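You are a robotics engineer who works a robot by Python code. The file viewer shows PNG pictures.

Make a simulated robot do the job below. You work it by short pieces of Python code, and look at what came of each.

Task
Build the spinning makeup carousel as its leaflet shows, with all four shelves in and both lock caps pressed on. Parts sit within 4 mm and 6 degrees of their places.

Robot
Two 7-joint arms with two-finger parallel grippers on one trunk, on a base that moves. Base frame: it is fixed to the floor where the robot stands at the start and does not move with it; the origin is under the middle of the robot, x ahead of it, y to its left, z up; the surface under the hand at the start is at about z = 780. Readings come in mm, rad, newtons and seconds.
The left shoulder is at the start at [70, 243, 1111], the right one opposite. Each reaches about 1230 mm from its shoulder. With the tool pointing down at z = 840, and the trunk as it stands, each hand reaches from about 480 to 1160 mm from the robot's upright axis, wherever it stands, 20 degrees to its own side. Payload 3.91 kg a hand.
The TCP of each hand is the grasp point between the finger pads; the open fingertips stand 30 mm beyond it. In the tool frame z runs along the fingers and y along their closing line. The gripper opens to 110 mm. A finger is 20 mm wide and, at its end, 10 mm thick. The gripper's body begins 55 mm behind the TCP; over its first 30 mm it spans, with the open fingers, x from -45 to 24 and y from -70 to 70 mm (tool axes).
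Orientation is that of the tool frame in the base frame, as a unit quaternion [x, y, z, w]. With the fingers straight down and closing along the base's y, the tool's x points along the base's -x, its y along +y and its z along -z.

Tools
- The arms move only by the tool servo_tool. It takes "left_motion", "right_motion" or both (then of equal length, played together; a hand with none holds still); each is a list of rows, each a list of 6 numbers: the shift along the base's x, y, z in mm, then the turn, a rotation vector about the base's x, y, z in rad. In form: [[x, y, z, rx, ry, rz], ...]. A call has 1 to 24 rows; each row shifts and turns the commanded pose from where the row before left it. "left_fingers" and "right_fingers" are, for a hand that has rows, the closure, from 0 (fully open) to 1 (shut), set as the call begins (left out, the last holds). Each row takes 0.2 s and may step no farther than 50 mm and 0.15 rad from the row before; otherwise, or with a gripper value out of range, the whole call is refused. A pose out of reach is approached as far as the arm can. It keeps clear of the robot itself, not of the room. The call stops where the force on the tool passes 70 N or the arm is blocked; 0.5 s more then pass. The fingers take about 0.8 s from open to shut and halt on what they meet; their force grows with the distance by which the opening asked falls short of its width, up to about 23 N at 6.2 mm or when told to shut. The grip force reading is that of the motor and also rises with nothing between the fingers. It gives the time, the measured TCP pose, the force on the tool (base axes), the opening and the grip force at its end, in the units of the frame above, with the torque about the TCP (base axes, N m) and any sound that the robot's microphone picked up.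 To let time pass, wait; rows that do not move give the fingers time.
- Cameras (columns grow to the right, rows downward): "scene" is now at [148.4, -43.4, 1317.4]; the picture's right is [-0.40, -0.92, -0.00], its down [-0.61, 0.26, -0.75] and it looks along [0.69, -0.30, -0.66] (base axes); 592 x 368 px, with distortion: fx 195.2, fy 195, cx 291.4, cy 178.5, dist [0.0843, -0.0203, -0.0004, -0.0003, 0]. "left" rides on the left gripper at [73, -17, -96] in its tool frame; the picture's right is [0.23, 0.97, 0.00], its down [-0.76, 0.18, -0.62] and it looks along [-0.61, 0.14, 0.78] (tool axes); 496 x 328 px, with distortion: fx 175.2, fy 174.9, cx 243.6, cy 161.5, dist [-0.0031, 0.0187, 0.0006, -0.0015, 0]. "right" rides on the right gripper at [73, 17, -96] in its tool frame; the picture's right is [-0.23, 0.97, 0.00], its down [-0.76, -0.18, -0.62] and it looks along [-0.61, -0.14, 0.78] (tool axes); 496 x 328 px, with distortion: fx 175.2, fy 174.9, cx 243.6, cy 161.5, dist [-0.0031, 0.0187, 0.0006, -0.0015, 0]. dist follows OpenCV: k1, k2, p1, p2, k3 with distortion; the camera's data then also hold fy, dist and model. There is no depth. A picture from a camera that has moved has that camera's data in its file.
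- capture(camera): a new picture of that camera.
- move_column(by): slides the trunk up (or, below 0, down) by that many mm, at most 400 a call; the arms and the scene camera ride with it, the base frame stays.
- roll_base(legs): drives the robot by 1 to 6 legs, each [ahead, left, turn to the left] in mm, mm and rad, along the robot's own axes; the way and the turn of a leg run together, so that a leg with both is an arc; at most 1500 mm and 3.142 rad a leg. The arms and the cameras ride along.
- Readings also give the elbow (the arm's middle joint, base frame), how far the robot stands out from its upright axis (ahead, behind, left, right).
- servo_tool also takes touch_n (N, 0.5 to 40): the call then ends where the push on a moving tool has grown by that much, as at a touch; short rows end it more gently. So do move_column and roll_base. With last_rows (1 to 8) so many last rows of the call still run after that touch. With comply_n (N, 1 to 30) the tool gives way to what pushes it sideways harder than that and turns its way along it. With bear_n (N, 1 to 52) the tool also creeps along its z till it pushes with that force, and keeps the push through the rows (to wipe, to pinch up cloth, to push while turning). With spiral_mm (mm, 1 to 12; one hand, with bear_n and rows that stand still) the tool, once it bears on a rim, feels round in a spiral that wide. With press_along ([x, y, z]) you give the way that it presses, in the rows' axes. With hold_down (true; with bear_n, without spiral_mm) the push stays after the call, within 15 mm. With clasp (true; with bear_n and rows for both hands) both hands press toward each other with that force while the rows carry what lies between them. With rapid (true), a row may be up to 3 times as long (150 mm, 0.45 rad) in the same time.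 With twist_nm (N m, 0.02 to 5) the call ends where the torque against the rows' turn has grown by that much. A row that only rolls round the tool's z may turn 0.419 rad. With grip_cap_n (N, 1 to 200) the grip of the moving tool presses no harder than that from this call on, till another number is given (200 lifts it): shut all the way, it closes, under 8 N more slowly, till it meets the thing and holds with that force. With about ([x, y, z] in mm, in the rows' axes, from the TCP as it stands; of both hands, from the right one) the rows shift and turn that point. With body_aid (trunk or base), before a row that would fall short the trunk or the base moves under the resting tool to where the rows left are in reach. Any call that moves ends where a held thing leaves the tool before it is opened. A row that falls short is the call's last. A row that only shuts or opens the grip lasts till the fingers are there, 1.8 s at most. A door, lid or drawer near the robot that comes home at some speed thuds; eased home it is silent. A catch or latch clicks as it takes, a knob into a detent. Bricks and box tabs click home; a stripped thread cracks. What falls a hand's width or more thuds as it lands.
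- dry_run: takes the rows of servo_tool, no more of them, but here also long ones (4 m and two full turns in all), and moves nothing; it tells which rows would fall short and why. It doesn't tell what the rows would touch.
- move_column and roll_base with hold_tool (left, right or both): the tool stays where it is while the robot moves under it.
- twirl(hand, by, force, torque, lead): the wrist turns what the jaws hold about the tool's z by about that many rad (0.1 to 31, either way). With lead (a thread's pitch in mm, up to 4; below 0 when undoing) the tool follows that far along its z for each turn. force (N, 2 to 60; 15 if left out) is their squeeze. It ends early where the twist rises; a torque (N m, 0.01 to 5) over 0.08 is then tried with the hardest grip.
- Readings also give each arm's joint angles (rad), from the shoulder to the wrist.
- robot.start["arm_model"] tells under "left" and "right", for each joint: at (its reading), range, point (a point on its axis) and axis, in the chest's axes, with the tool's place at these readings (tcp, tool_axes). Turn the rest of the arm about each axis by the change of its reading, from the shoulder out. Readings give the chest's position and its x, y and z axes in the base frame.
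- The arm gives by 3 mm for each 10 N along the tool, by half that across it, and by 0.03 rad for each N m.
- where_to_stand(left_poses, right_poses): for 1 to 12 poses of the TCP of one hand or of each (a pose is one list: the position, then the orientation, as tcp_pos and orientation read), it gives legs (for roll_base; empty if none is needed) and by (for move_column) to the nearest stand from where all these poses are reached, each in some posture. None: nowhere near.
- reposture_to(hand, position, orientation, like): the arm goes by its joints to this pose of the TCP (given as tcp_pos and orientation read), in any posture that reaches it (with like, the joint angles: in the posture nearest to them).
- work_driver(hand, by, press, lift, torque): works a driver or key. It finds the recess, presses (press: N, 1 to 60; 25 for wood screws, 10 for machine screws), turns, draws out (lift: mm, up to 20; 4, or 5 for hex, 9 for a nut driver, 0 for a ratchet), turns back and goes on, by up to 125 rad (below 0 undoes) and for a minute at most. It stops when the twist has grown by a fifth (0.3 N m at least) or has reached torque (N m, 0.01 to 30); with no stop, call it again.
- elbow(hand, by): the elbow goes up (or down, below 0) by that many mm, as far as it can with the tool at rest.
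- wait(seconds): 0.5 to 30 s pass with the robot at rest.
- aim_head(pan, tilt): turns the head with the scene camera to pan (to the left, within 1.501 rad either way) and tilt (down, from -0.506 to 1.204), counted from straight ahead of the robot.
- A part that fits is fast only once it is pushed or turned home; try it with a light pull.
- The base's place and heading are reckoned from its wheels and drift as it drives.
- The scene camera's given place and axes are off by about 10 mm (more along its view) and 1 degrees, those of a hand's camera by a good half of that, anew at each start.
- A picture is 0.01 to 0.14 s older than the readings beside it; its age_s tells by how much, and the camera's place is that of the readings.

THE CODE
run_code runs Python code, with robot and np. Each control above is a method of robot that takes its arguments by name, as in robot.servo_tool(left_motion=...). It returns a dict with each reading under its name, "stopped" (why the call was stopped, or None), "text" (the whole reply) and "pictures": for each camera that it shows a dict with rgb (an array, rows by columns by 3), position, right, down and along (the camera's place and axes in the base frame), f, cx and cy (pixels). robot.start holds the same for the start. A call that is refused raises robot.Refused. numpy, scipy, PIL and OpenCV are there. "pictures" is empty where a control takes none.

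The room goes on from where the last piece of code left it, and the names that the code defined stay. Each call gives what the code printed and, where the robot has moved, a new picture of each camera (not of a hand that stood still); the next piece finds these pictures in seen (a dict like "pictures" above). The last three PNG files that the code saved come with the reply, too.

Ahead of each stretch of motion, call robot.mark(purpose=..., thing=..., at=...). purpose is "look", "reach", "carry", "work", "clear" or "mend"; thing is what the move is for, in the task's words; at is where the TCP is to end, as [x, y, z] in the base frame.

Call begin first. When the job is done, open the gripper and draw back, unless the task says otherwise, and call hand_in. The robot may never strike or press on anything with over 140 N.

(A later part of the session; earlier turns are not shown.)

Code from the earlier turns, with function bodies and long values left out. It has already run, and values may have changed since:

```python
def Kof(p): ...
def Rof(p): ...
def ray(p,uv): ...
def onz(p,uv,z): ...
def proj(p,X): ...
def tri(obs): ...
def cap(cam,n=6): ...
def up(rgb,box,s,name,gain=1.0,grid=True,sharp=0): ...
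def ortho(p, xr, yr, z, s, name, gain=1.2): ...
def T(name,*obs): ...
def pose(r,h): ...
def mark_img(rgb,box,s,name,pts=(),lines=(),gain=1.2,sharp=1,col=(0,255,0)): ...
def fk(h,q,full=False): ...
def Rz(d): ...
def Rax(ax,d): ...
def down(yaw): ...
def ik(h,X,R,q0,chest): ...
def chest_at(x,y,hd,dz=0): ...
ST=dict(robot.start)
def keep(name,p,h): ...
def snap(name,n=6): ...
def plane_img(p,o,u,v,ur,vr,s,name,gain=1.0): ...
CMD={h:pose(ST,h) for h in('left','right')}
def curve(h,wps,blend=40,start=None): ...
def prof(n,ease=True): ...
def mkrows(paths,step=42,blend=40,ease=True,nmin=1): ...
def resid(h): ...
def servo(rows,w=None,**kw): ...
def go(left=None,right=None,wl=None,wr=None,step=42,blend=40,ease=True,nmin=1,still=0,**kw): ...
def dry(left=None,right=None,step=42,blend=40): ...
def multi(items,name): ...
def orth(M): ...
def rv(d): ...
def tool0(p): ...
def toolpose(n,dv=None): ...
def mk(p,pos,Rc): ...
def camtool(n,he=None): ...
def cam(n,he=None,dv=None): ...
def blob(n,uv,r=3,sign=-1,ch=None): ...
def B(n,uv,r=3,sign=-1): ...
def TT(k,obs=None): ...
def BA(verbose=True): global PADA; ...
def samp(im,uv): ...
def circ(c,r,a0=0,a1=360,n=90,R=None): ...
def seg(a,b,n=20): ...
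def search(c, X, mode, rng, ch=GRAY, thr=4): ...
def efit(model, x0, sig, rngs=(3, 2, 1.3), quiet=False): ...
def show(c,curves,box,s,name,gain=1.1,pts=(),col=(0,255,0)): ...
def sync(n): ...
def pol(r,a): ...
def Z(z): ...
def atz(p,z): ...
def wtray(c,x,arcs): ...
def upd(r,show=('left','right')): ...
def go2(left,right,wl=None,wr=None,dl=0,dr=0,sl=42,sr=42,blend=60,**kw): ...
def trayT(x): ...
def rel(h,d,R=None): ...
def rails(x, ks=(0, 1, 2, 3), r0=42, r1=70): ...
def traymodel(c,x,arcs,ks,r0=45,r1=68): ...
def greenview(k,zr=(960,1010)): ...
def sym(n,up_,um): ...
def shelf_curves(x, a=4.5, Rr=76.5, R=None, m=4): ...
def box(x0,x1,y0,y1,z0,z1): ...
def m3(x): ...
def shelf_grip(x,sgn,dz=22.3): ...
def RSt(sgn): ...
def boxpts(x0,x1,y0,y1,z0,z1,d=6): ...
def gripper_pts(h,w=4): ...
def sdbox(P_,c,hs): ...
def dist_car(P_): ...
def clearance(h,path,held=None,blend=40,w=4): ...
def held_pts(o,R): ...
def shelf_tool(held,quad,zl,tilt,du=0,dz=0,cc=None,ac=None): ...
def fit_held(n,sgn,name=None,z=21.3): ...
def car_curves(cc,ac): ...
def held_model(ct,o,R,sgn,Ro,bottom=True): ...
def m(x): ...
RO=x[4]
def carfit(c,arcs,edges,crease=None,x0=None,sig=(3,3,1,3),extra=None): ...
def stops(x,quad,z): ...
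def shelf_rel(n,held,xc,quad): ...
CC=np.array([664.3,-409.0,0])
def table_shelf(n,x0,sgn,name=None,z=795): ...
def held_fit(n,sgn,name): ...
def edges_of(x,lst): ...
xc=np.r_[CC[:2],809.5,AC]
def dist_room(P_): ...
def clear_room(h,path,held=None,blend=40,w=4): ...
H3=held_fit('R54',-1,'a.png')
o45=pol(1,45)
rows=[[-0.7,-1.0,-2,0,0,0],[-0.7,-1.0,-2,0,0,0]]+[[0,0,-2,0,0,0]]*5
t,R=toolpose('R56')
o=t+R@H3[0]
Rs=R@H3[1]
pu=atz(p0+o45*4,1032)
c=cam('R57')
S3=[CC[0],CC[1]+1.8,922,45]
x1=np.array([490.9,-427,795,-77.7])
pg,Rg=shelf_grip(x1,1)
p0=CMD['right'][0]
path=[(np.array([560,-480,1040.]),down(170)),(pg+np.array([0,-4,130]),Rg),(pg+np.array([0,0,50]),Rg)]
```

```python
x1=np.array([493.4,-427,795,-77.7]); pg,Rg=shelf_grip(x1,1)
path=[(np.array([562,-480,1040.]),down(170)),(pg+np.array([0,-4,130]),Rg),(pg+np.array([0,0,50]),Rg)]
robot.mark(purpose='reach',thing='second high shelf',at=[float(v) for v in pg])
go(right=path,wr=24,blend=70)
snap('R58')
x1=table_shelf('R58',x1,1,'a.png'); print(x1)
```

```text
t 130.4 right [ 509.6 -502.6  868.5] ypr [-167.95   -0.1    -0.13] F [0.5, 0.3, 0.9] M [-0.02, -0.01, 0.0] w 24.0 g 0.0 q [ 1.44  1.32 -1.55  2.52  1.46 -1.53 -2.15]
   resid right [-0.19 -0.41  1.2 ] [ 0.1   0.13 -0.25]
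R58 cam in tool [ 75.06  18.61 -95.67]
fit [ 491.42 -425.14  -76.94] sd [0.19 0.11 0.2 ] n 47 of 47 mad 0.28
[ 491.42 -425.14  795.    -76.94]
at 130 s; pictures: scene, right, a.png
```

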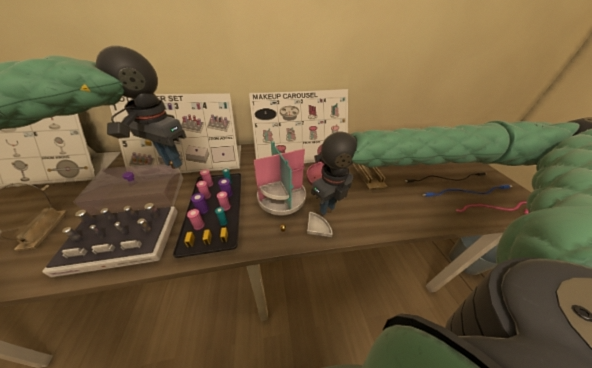

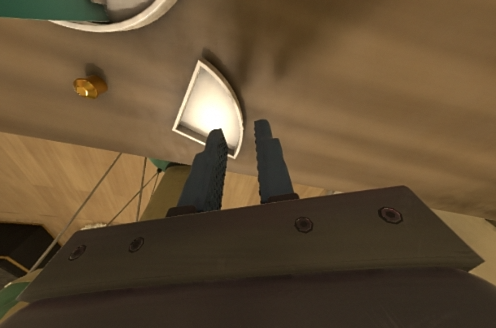

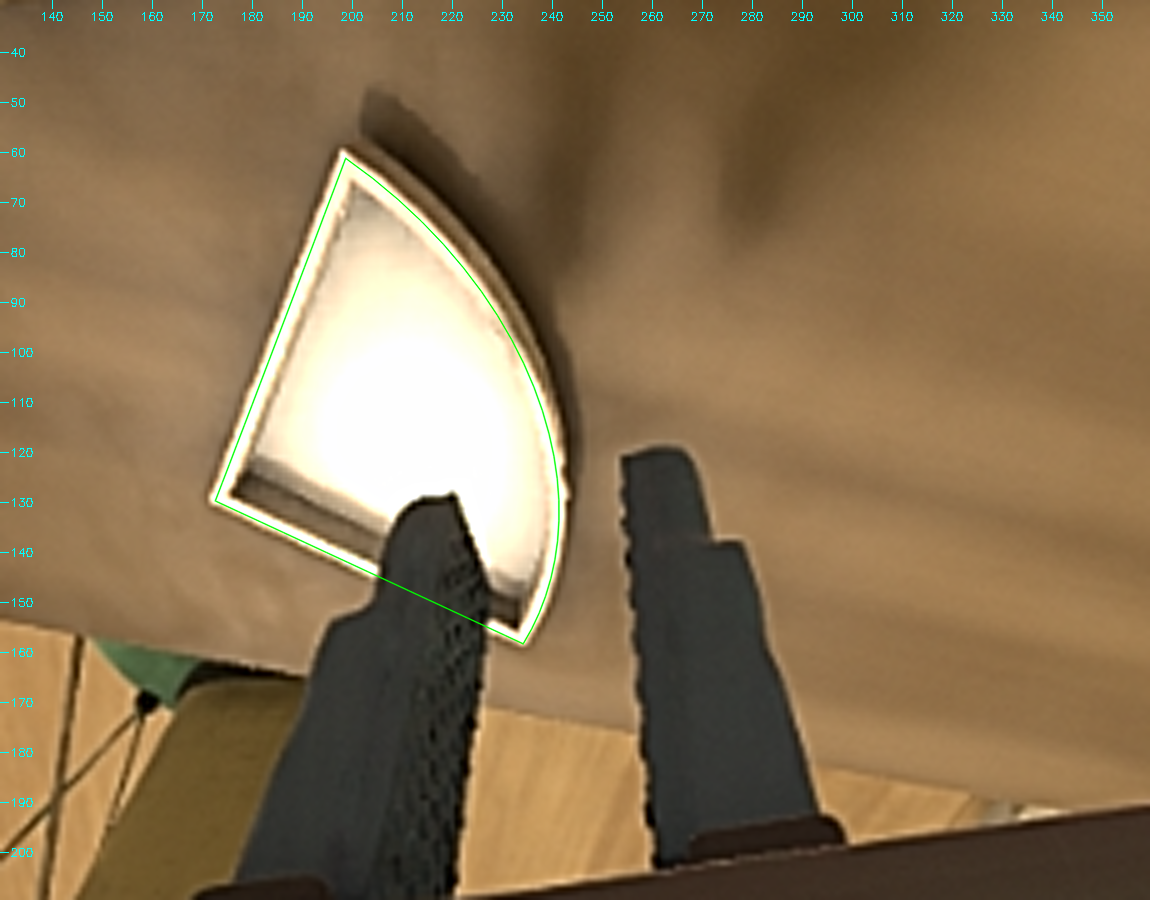

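```python
pg,Rg=shelf_grip(x1,1,22.0); pg=pg-pol(0.3,x1[3])
d=pg-toolpose('R58')[0]; print(pg,d,toolpose('R58')[0])
p1=CMD['right'][0]+d
r=go(right=[(p1+Z(18),Rg),(p1,Rg)],wr=18,step=18,blend=12)
if not r['stopped'] and abs(ST['right_force'][2])<4:
    servo({'right':[[0]*6]*2},{'right':0})
    snap('R59'); H4=held_fit('R59',1,'a.png'); print(H4[0]); print(toolpose('R59')[0])
```

```text
[ 508.74 -499.82  817.  ] [ -2.02   3.26 -51.34] [ 510.77 -503.08  868.34]
t 131.8 right [ 509.  -500.1  817.7] ypr [-167.03    0.14   -0.21] F [0.3, -0.9, 0.0] M [0.0, 0.01, 0.05] w 17.9 g 0.0 q [ 1.37  1.31 -1.62  2.51  1.33 -1.46 -2.15]
   resid right [ 1.23 -1.17  1.74] [ 0.24 -0.09 -0.09]
{'left_mean force': [-0.28, -0.21, 0.34], 'right_mean force': [-0.38, 0.18, 0.24]}
t 132.6 right [ 509.4 -499.6  818.2] ypr [-167.03    0.14   -0.21] F [-0.3, -0.4, -0.4] M [-0.02, -0.02, 0.0] w 2.1 g 22.5 q [ 1.37  1.31 -1.62  2.51  1.33 -1.46 -2.15]
   resid right [ 1.63 -0.67  2.24] [ 0.24 -0.09 -0.09]
R59 cam in tool [ 73.87  17.22 -95.09]
fit [ -0.07 -74.69  22.76  -0.12] sd [0.11 0.07 0.05 0.14] n 39 of 40 mad 0.08
[ -0.07 -74.69  22.76]
[ 509.83 -499.64  817.76]
at 133 s; pictures: scene, right, a.png
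```

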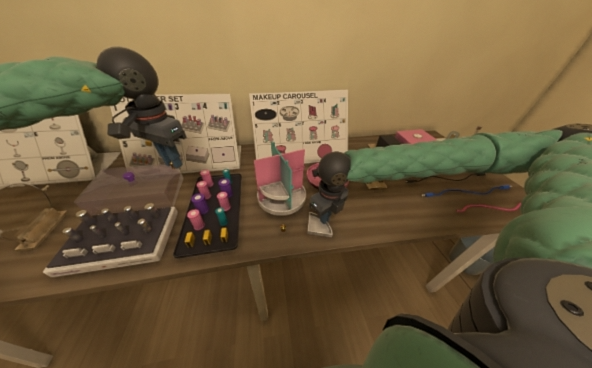

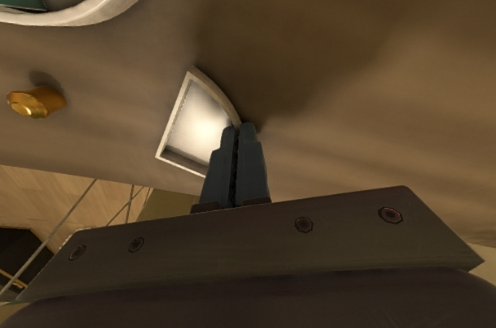

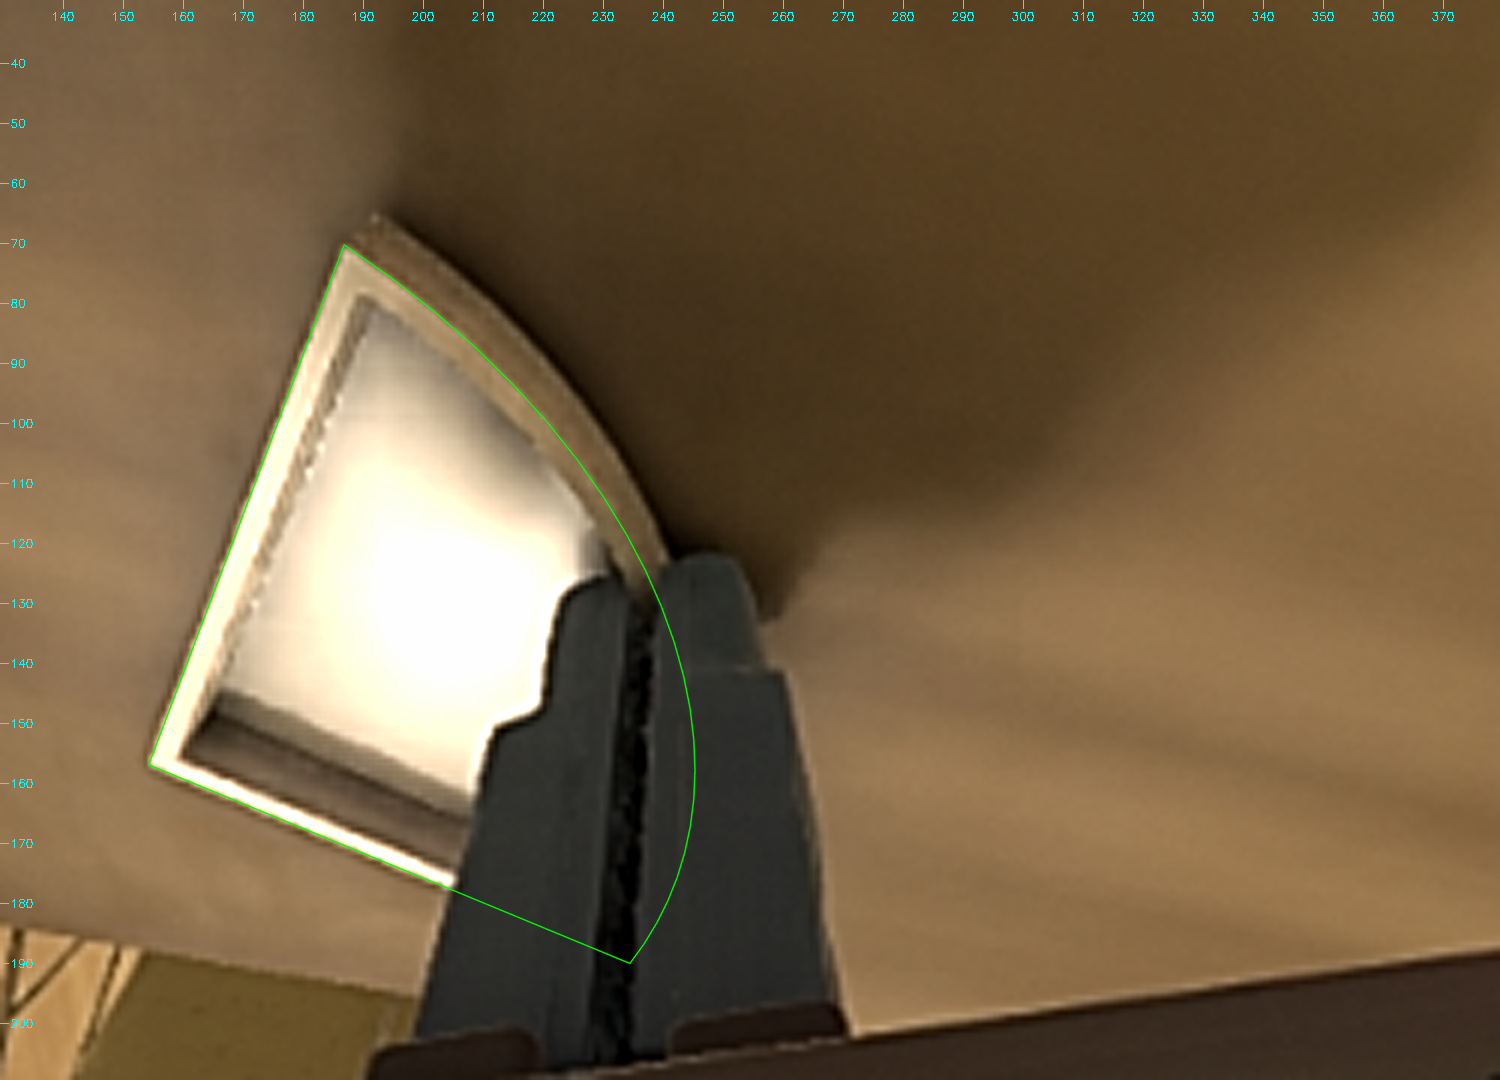

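```python
cch=CC+np.array([0,1.5,0])
ph,Rh=shelf_tool(H4,225,906,1.0,5.5,14,cc=cch); pt,_=shelf_tool(H4,225,906,1.0,0.3,cc=cch); print(ph,pt)
p0=CMD['right'][0]; o225=pol(1,225)
path=[(p0+Z(35),None),(ph+o225*55+Z(8),Rh),(ph,Rh)]
hp=held_pts(*H4)
clearance('right',path,hp,blend=40); dry(right=path,blend=40)
```

```text
[ 607.28 -464.39  957.45] [ 610.96 -460.71  943.45]
{'body': (25.6, 1.0), 'bulge': (32.3, 1.0), 'cam': (45.8, 0.32), 'fing': (35.1, 1.0), 'wrist': (46.8, 0.2), 'held': (3.4, 1.0)}
every row is in reach
at 133 s; pictures: scene
```

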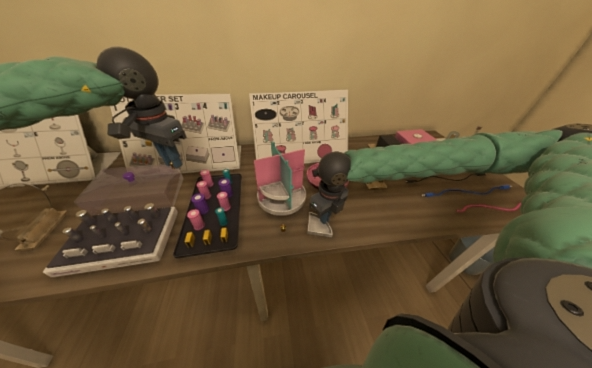

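```python
robot.mark(purpose='carry',thing='second high shelf',at=[float(v) for v in pt])
go(right=path,blend=40,step=32)
snap('R60'); shelf_rel('R60',H4,xc,225)
c=cam('R60'); t,R=toolpose('R60'); o=t+R@H4[0]; Rs=R@H4[1]
top=atz(CC,976)
cur=stops(xc,225,906)+shelf_curves(o,3,RO,Rs,0)+edges_of(xc,[(-90,1,810,976),(-90,-1,810,976),(180,1,810,976)])+[seg(top+[-2,-2,0],top+[-82.4,-2,0],10),seg(top+[-2,-2,0],top+[-2,-82.4,0],10),seg(top+[-2,-2,0],top+[-2,-2,-170],10)]
show(c,cur,(60,0,280,220),5,'a.png',1.3); up(c['rgb'],(60,0,280,220),5,'b.png',1.3)
```

```text
t 136.1 right [ 606.8 -464.5  957.3] ypr [134.72   0.11  -0.92] F [0.0, 1.1, -0.4] M [0.0, -0.01, 0.01] w 2.1 g 22.9 q [ 1.59  1.14 -1.48  2.33  1.63 -1.63 -1.16]
   resid right [-0.48 -0.11 -0.15] [-0.14 -0.02 -0.16]
R60 cam in tool [ 75.1   16.6  -97.43]
corner, end1, end2 (bottom) in quadrant axes
 [[  6.03   6.1  921.46]
 [ 79.62   5.84 920.48]
 [  6.28  79.7  920.69]]
at 136 s; pictures: scene, right, a.png, b.png
```

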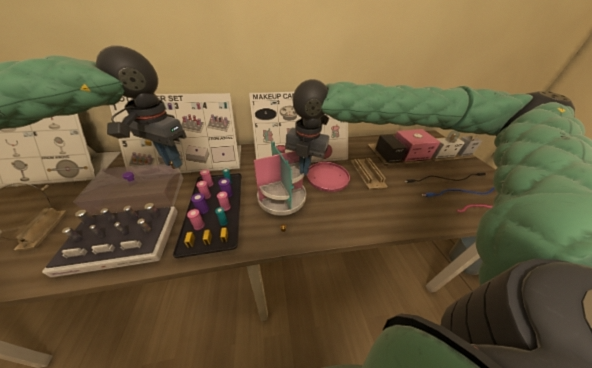

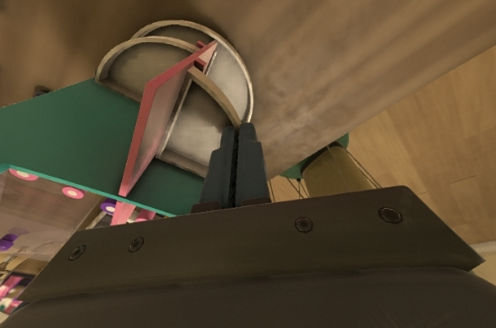

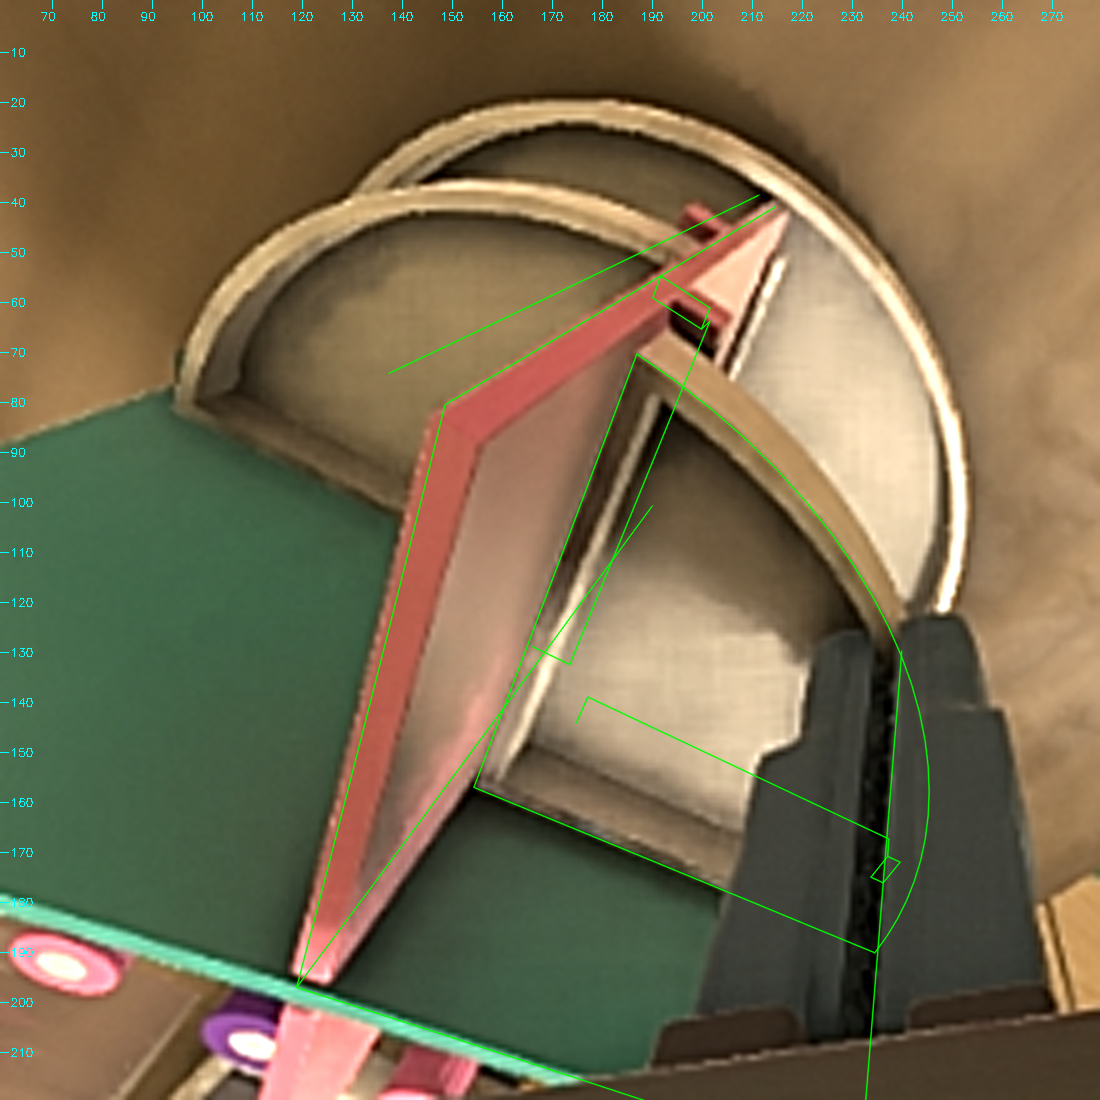

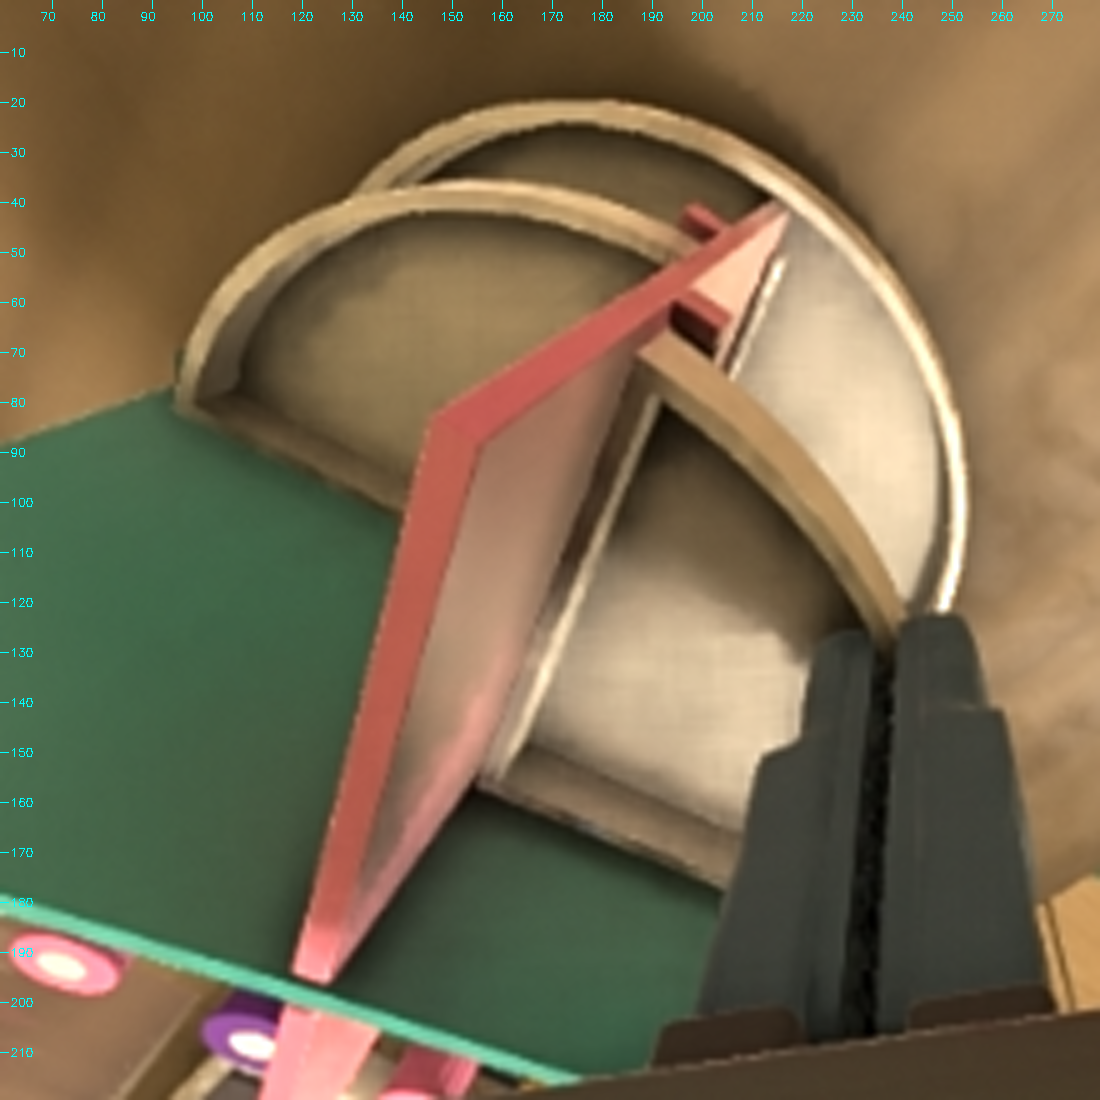

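```python
obs=[((156.3,89.5),(-2,-82.4,976)),((146,83),(2,-82.4,976)),((125.5,196),(-2,-4,976)),((118,193.5),(2,-4,976)),((206,63.5),(-9,-82.4,911.5)),((195.5,57.5),(-2,-82.4,911.5)),((198.3,40),(9,-82.4,861)),((217.5,41.5),(-2,-82.4,800)),((214,39.3),(2,-82.4,800)),((60,178),(50,-2,976)),((176,215),(-35,-2,976)),((154.3,156.8),(-2,-2,936.5))]
for uv,X in obs:
    P_=atz(CC,0)+np.array(X); print(X,(onz(c,uv,X[2])[0]-P_).round(1))
xf,cv=carfit(c,[(-160,-95),(-85,-25)],[],sig=(4,4,.5,.1))
snap('L60'); cl=cam('L60')
show(cl,[circ(atz(CC,809.5),86.1,60,200,40)]+edges_of(xc,[(90,1,810,976),(90,-1,810,976),(180,-1,810,976)]),(0,70,170,240),6,'a.png',1.3)
d=cl['rgb'].astype(float)-cam('L50')['rgb'].astype(float)
up(np.clip(128+d*2,0,255).astype(np.uint8),(0,70,170,240),5,'b.png',1.0)
```

```text
(-2, -82.4, 976) [-3.3  1.8  0. ]
(2, -82.4, 976) [-3.4  1.5  0. ]
(-2, -4, 976) [-3.4 -1.3  0. ]
(2, -4, 976) [-3.1 -1.3  0. ]
(-9, -82.4, 911.5) [-3.2 -0.3  0. ]
(-2, -82.4, 911.5) [-2.8  0.2  0. ]
(9, -82.4, 861) [-3.5 -0.5  0. ]
(-2, -82.4, 800) [-2.2  0.2  0. ]
(2, -82.4, 800) [-1.8  0.5  0. ]
(50, -2, 976) [-22.2  -0.7   0. ]
(-35, -2, 976) [-3.3 -0.6  0. ]
(-2, -2, 936.5) [-4.2 -4.5  0. ]
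fit [ 662.82 -409.42  809.92    0.  ] sd [0.1  0.07 0.48 0.1 ] n 47 of 60 mad 0.1
L60 cam in tool [ 71.73 -16.68 -94.18]
at 136 s; pictures: a.png, b.png
```

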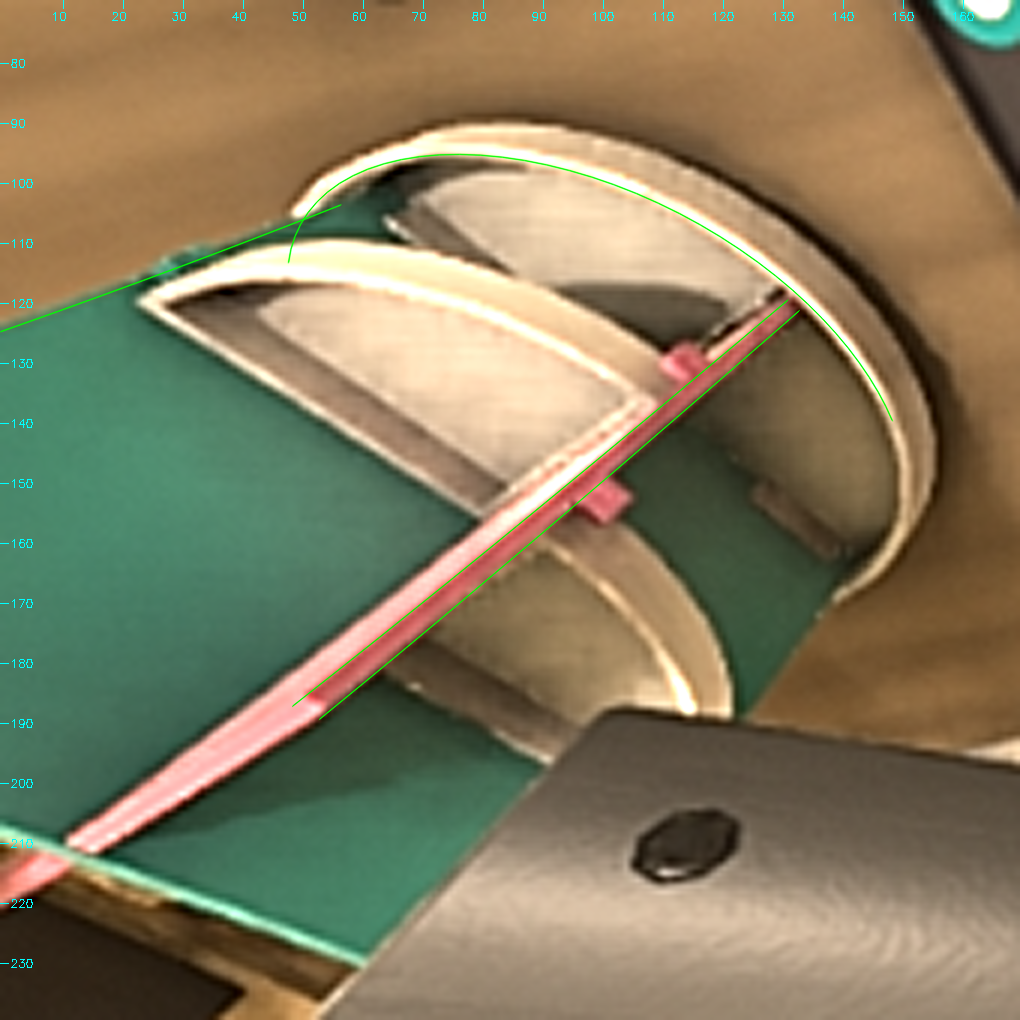

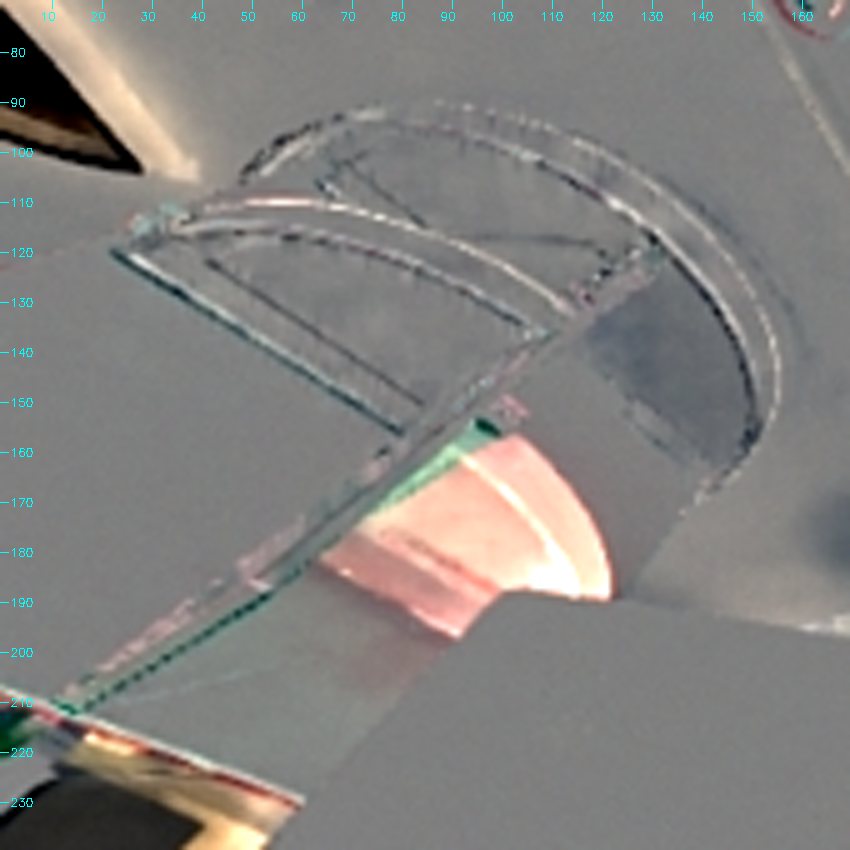

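```python
rows=[[0,1.6,-2,0,0,0],[0,1.6,-2,0,0,0]]+[[0,0,-2,0,0,0]]*7
r=servo({'right':rows},touch_n=4)
snap('R61'); shelf_rel('R61',H4,xc,225)
c=cam('R61'); t,R=toolpose('R61'); o=t+R@H4[0]; Rs=R@H4[1]
show(c,shelf_curves(o,3,RO,Rs,0),(100,20,280,220),5,'a.png',1.4); up(c['rgb'],(165,35,235,105),12,'b.png',1.4)
```

```text
STOPPED: stopped in row 9 (right hand): the force on the tool changed by as much as was asked; the commanded pose now lies on the row's line, as far along as the tool got
t 138.4 right [ 607.  -462.8  946.1] ypr [134.82   0.18  -1.07] F [-0.2, 0.4, 0.2] M [-0.01, 0.02, -0.02] w 2.1 g 23.3 q [ 1.57  1.14 -1.49  2.33  1.61 -1.61 -1.16]
   resid right [-0.28 -1.61  6.65] [-0.08 -0.17 -0.06]
R61 cam in tool [ 73.6   14.68 -95.76]
corner, end1, end2 (bottom) in quadrant axes
 [[  5.78   3.16 909.49]
 [ 79.37   2.98 908.47]
 [  5.94  76.75 908.71]]
at 138 s; pictures: scene, right, a.png, b.png
```

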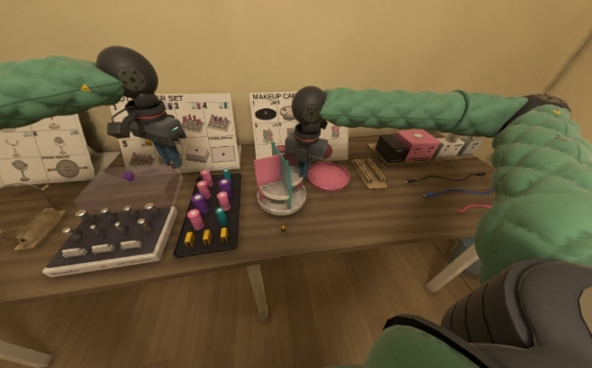

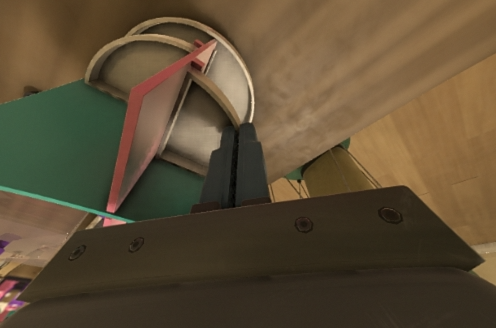

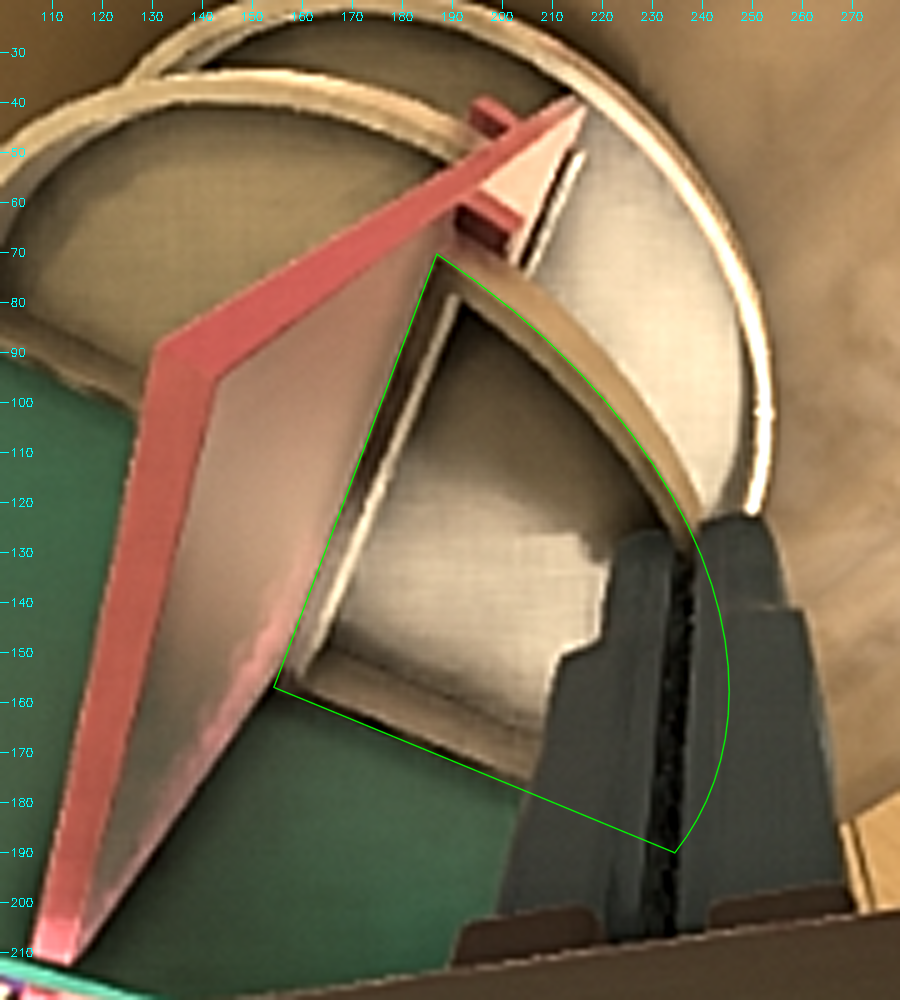

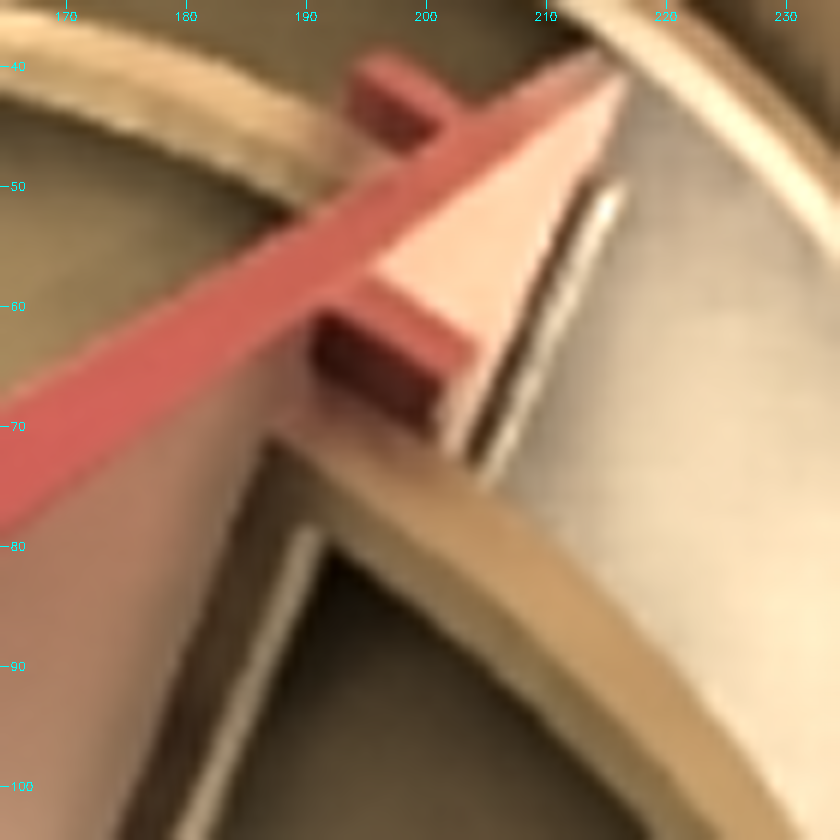

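```python
p0,R0=CMD['right']
pu=p0+Z(55)+np.array([-16,-30,0])
robot.mark(purpose='clear',thing='second high shelf',at=[float(v) for v in pu])
servo({'right':[[0]*6]*2},{'right':14})
go(right=[(p0+Z(25),None),(pu,None)],step=24,blend=15)
snap('R62'); c=cam('R62')
S4=[CC[0]-2.5,CC[1]+0.5,923,225]
show(c,shelf_curves(S4,3,RO,m=0),(100,20,280,200),6,'a.png',1.4)
up(c['rgb'],(100,20,280,200),6,'b.png',1.4)
snap('S62'); cs=cam('S62')
show(cs,shelf_curves([CC[0],CC[1],921,225],3,RO,m=0)+shelf_curves([CC[0],CC[1],870.5,135],3,RO,m=0),(245,135,325,220),12,'c.png',1.3)
```

```text
{'left_mean force': [0.12, 0.19, 0.04], 'right_mean force': [0.2, 0.16, 0.17]}
t 139.1 right [ 607.7 -461.7  945.6] ypr [134.82   0.18  -1.07] F [-0.1, 0.6, 0.5] M [-0.01, -0.04, 0.03] w 14.0 g 0.1 q [ 1.57  1.14 -1.49  2.34  1.61 -1.61 -1.15]
   resid right [ 0.7  1.1 -0.5] [0. 0. 0.]
t 140.4 right [ 590.4 -490.2  999.7] ypr [134.71   0.18  -1.07] F [-0.4, 0.5, 0.1] M [-0.02, -0.03, -0.04] w 14.0 g 0.0 q [ 1.62  1.21 -1.42  2.35  1.71 -1.68 -1.2 ]
   resid right [-0.6  2.6 -1.4] [ 0.    0.   -0.11]
R62 cam in tool [ 76.53  15.19 -94.16]
at 140 s; pictures: scene, right, a.png, b.png, c.png
```

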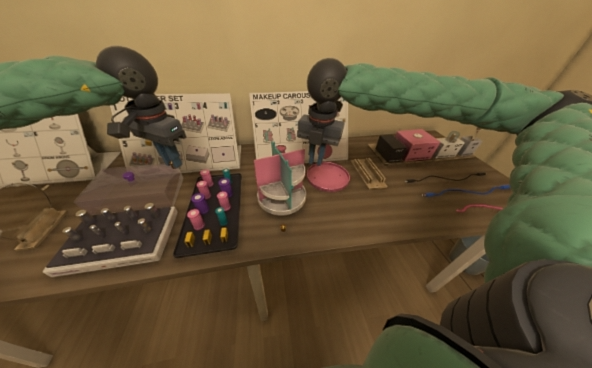

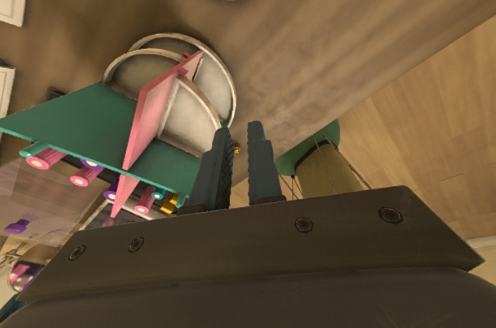

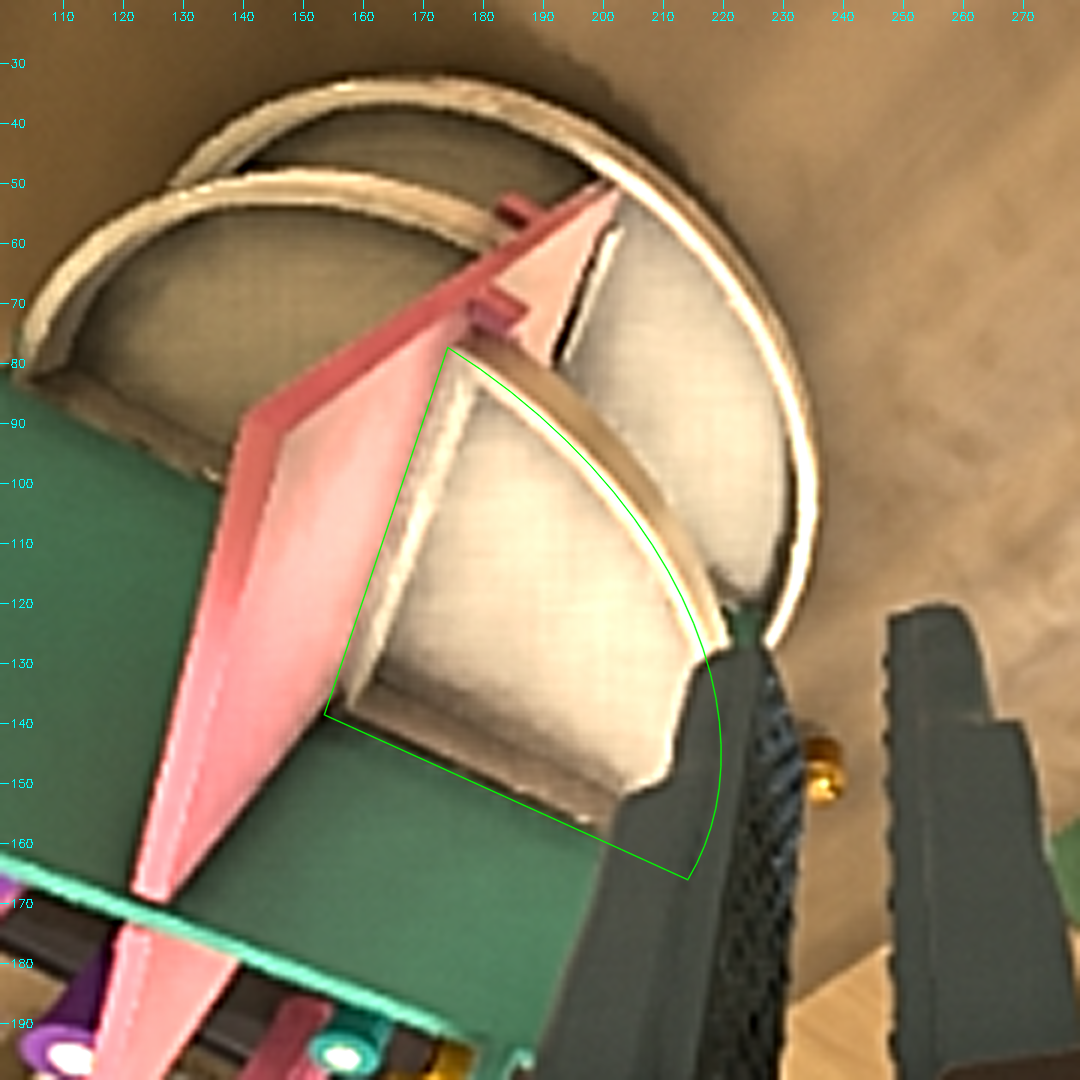

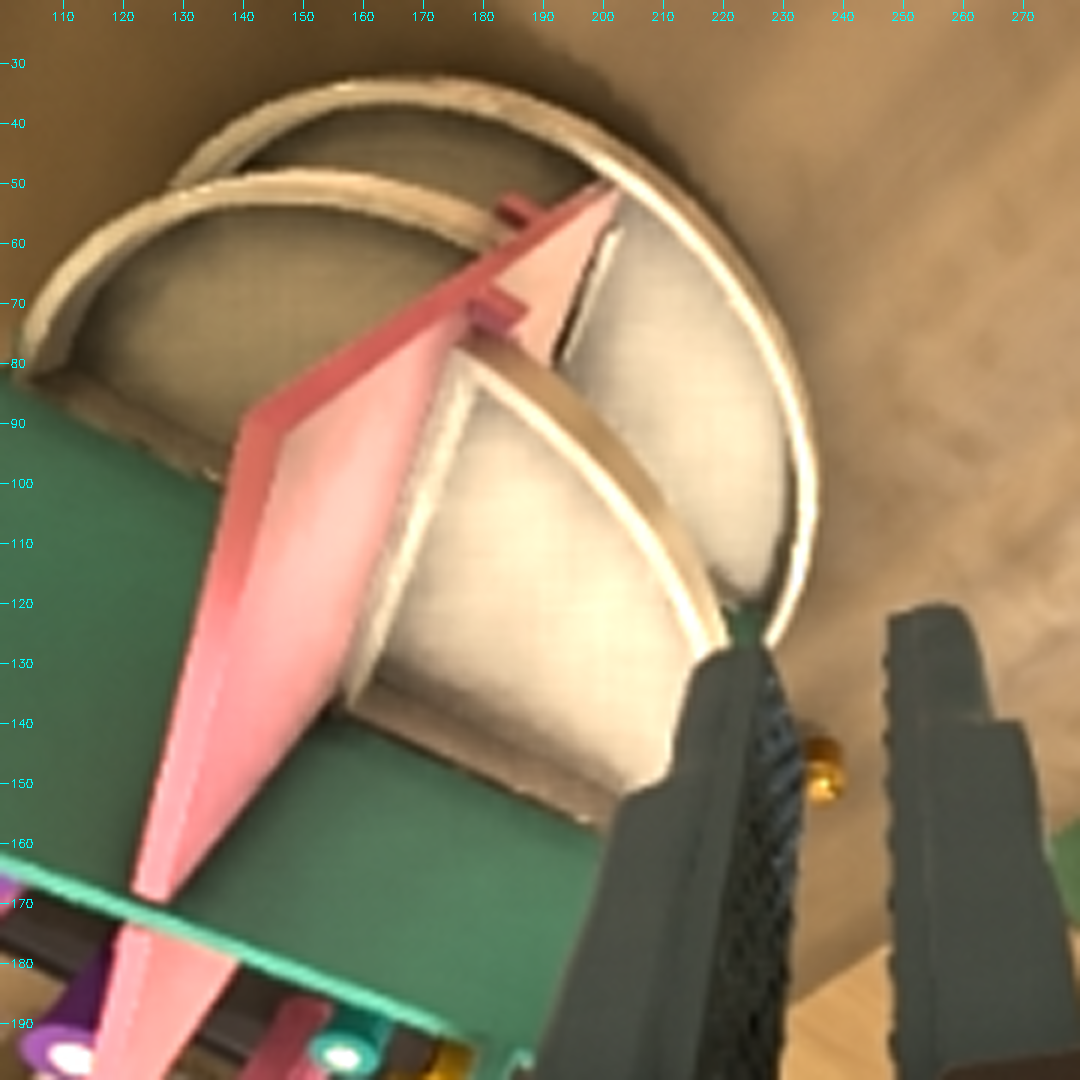

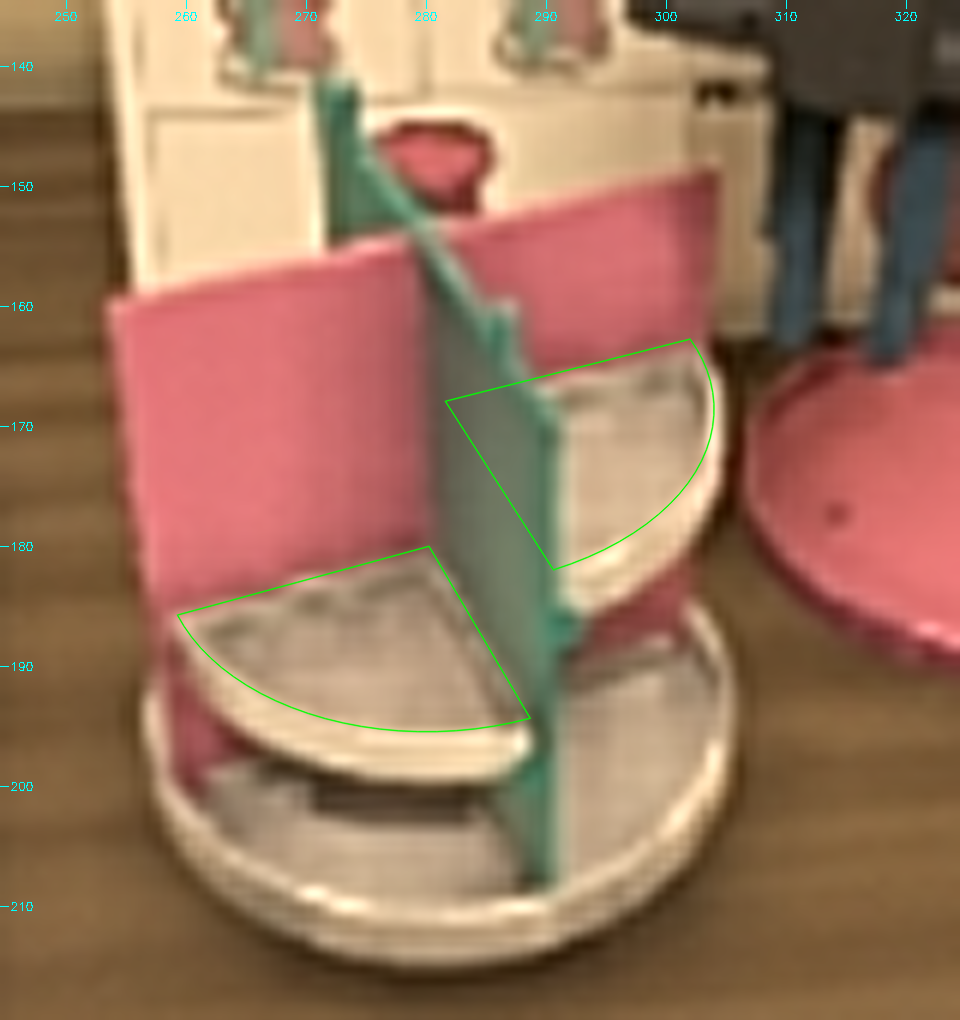

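```python
TC=np.array([702.3,-631.4,794.]); pg=TC+pol(85.3,165)+Z(23); Rg=down(75)
path=[(np.array([592,-590,985.]),down(112)),(pg+Z(50),Rg)]
PW=np.array([742,-335,1065.]); RW=down(-70)
lpath=[(PW,RW)]
clearance('right',path+[(pg,Rg)],None,blend=60,w=24); clear_room('right',path+[(pg,Rg)],None,60,24)
clearance('left',lpath,None,w=16); clear_room('left',lpath,None,40,16)
dry(left=lpath,right=path,blend=60)
ct=camtool('L60')
for X in ([719.3,-407,989],[609.3,-407,989],[719.3,-407,1005],[609.3,-407,1005]): print(proj(ct,[RW.T@(np.array(X)-PW)]))
```

```text
{'body': (72.1, 0.0), 'bulge': (72.2, 0.66), 'cam': (128.5, 0.0), 'fing': (46.3, 0.03), 'wrist': (77.7, 0.81)}
{'leaflet': (163.6, 'body', 1.0), 'wall': (343.5, 'body', 0.93), 'pack': (245.3, 'cam', 1.0)}
{'body': (128.7, 0.6), 'bulge': (137.5, 0.93), 'cam': (183.3, 0.89), 'fing': (70.0, 1.0), 'wrist': (180.7, 0.45)}
{'leaflet': (233.6, 'fing', 1.0), 'wall': (293.9, 'body', 1.0), 'pack': (598.1, 'fing', 1.0)}
every row is in reach
[[195.09 155.29]]
[[ 92.01 106.07]]
[[191.92 163.53]]
[[ 79.77 112.38]]
at 140 s; pictures: scene
```

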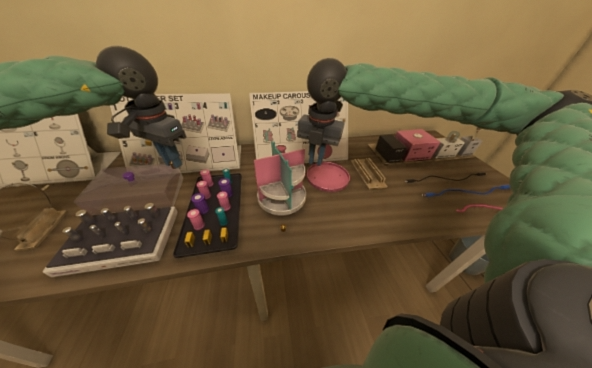

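```python
robot.mark(purpose='reach',thing='top tray',at=[float(v) for v in pg])
go2(lpath,path,wr=24,sl=36,sr=36)
snap('R63'); snap('L63',10)
c=cam('R63')
show(c,[circ(TC,85.5,0,360,90)],(60,30,280,220),5,'a.png',1.1,pts=[(717,-577.4,783),(688.3,-684.4,783)])
cl=cam('L63'); up(cl['rgb'],(50,70,230,190),6,'b.png',1.2)
```

```text
rows 12
t 143.2 left [ 741.3 -335.2 1066.2] ypr [-69.64   0.1    0.35] F [0.5, -0.4, 0.7] M [-0.02, -0.02, 0.0] w 16.1 g 22.1 q [ 1.72  0.27 -1.45  1.72 -1.42  1.71 -2.89]
t 143.2 right [ 620.4 -607.1  866. ] ypr [74.89  0.    0.  ] F [0.6, -0.2, 0.6] M [0.01, -0.03, 0.0] w 24.2 g 0.0 q [ 1.45  1.37 -1.54  2.24  1.49 -1.52 -0.44]
   resid left [-0.7 -0.2  1.2] [ 0.22 -0.29  0.36]
   resid right [ 0.49  2.22 -1.  ] [-0.   -0.   -0.11]
R63 cam in tool [ 73.95  13.79 -98.3 ]
L63 cam in tool [ 71.59 -17.39 -95.88]
at 143 s; pictures: scene, right, left, a.png, b.png
```

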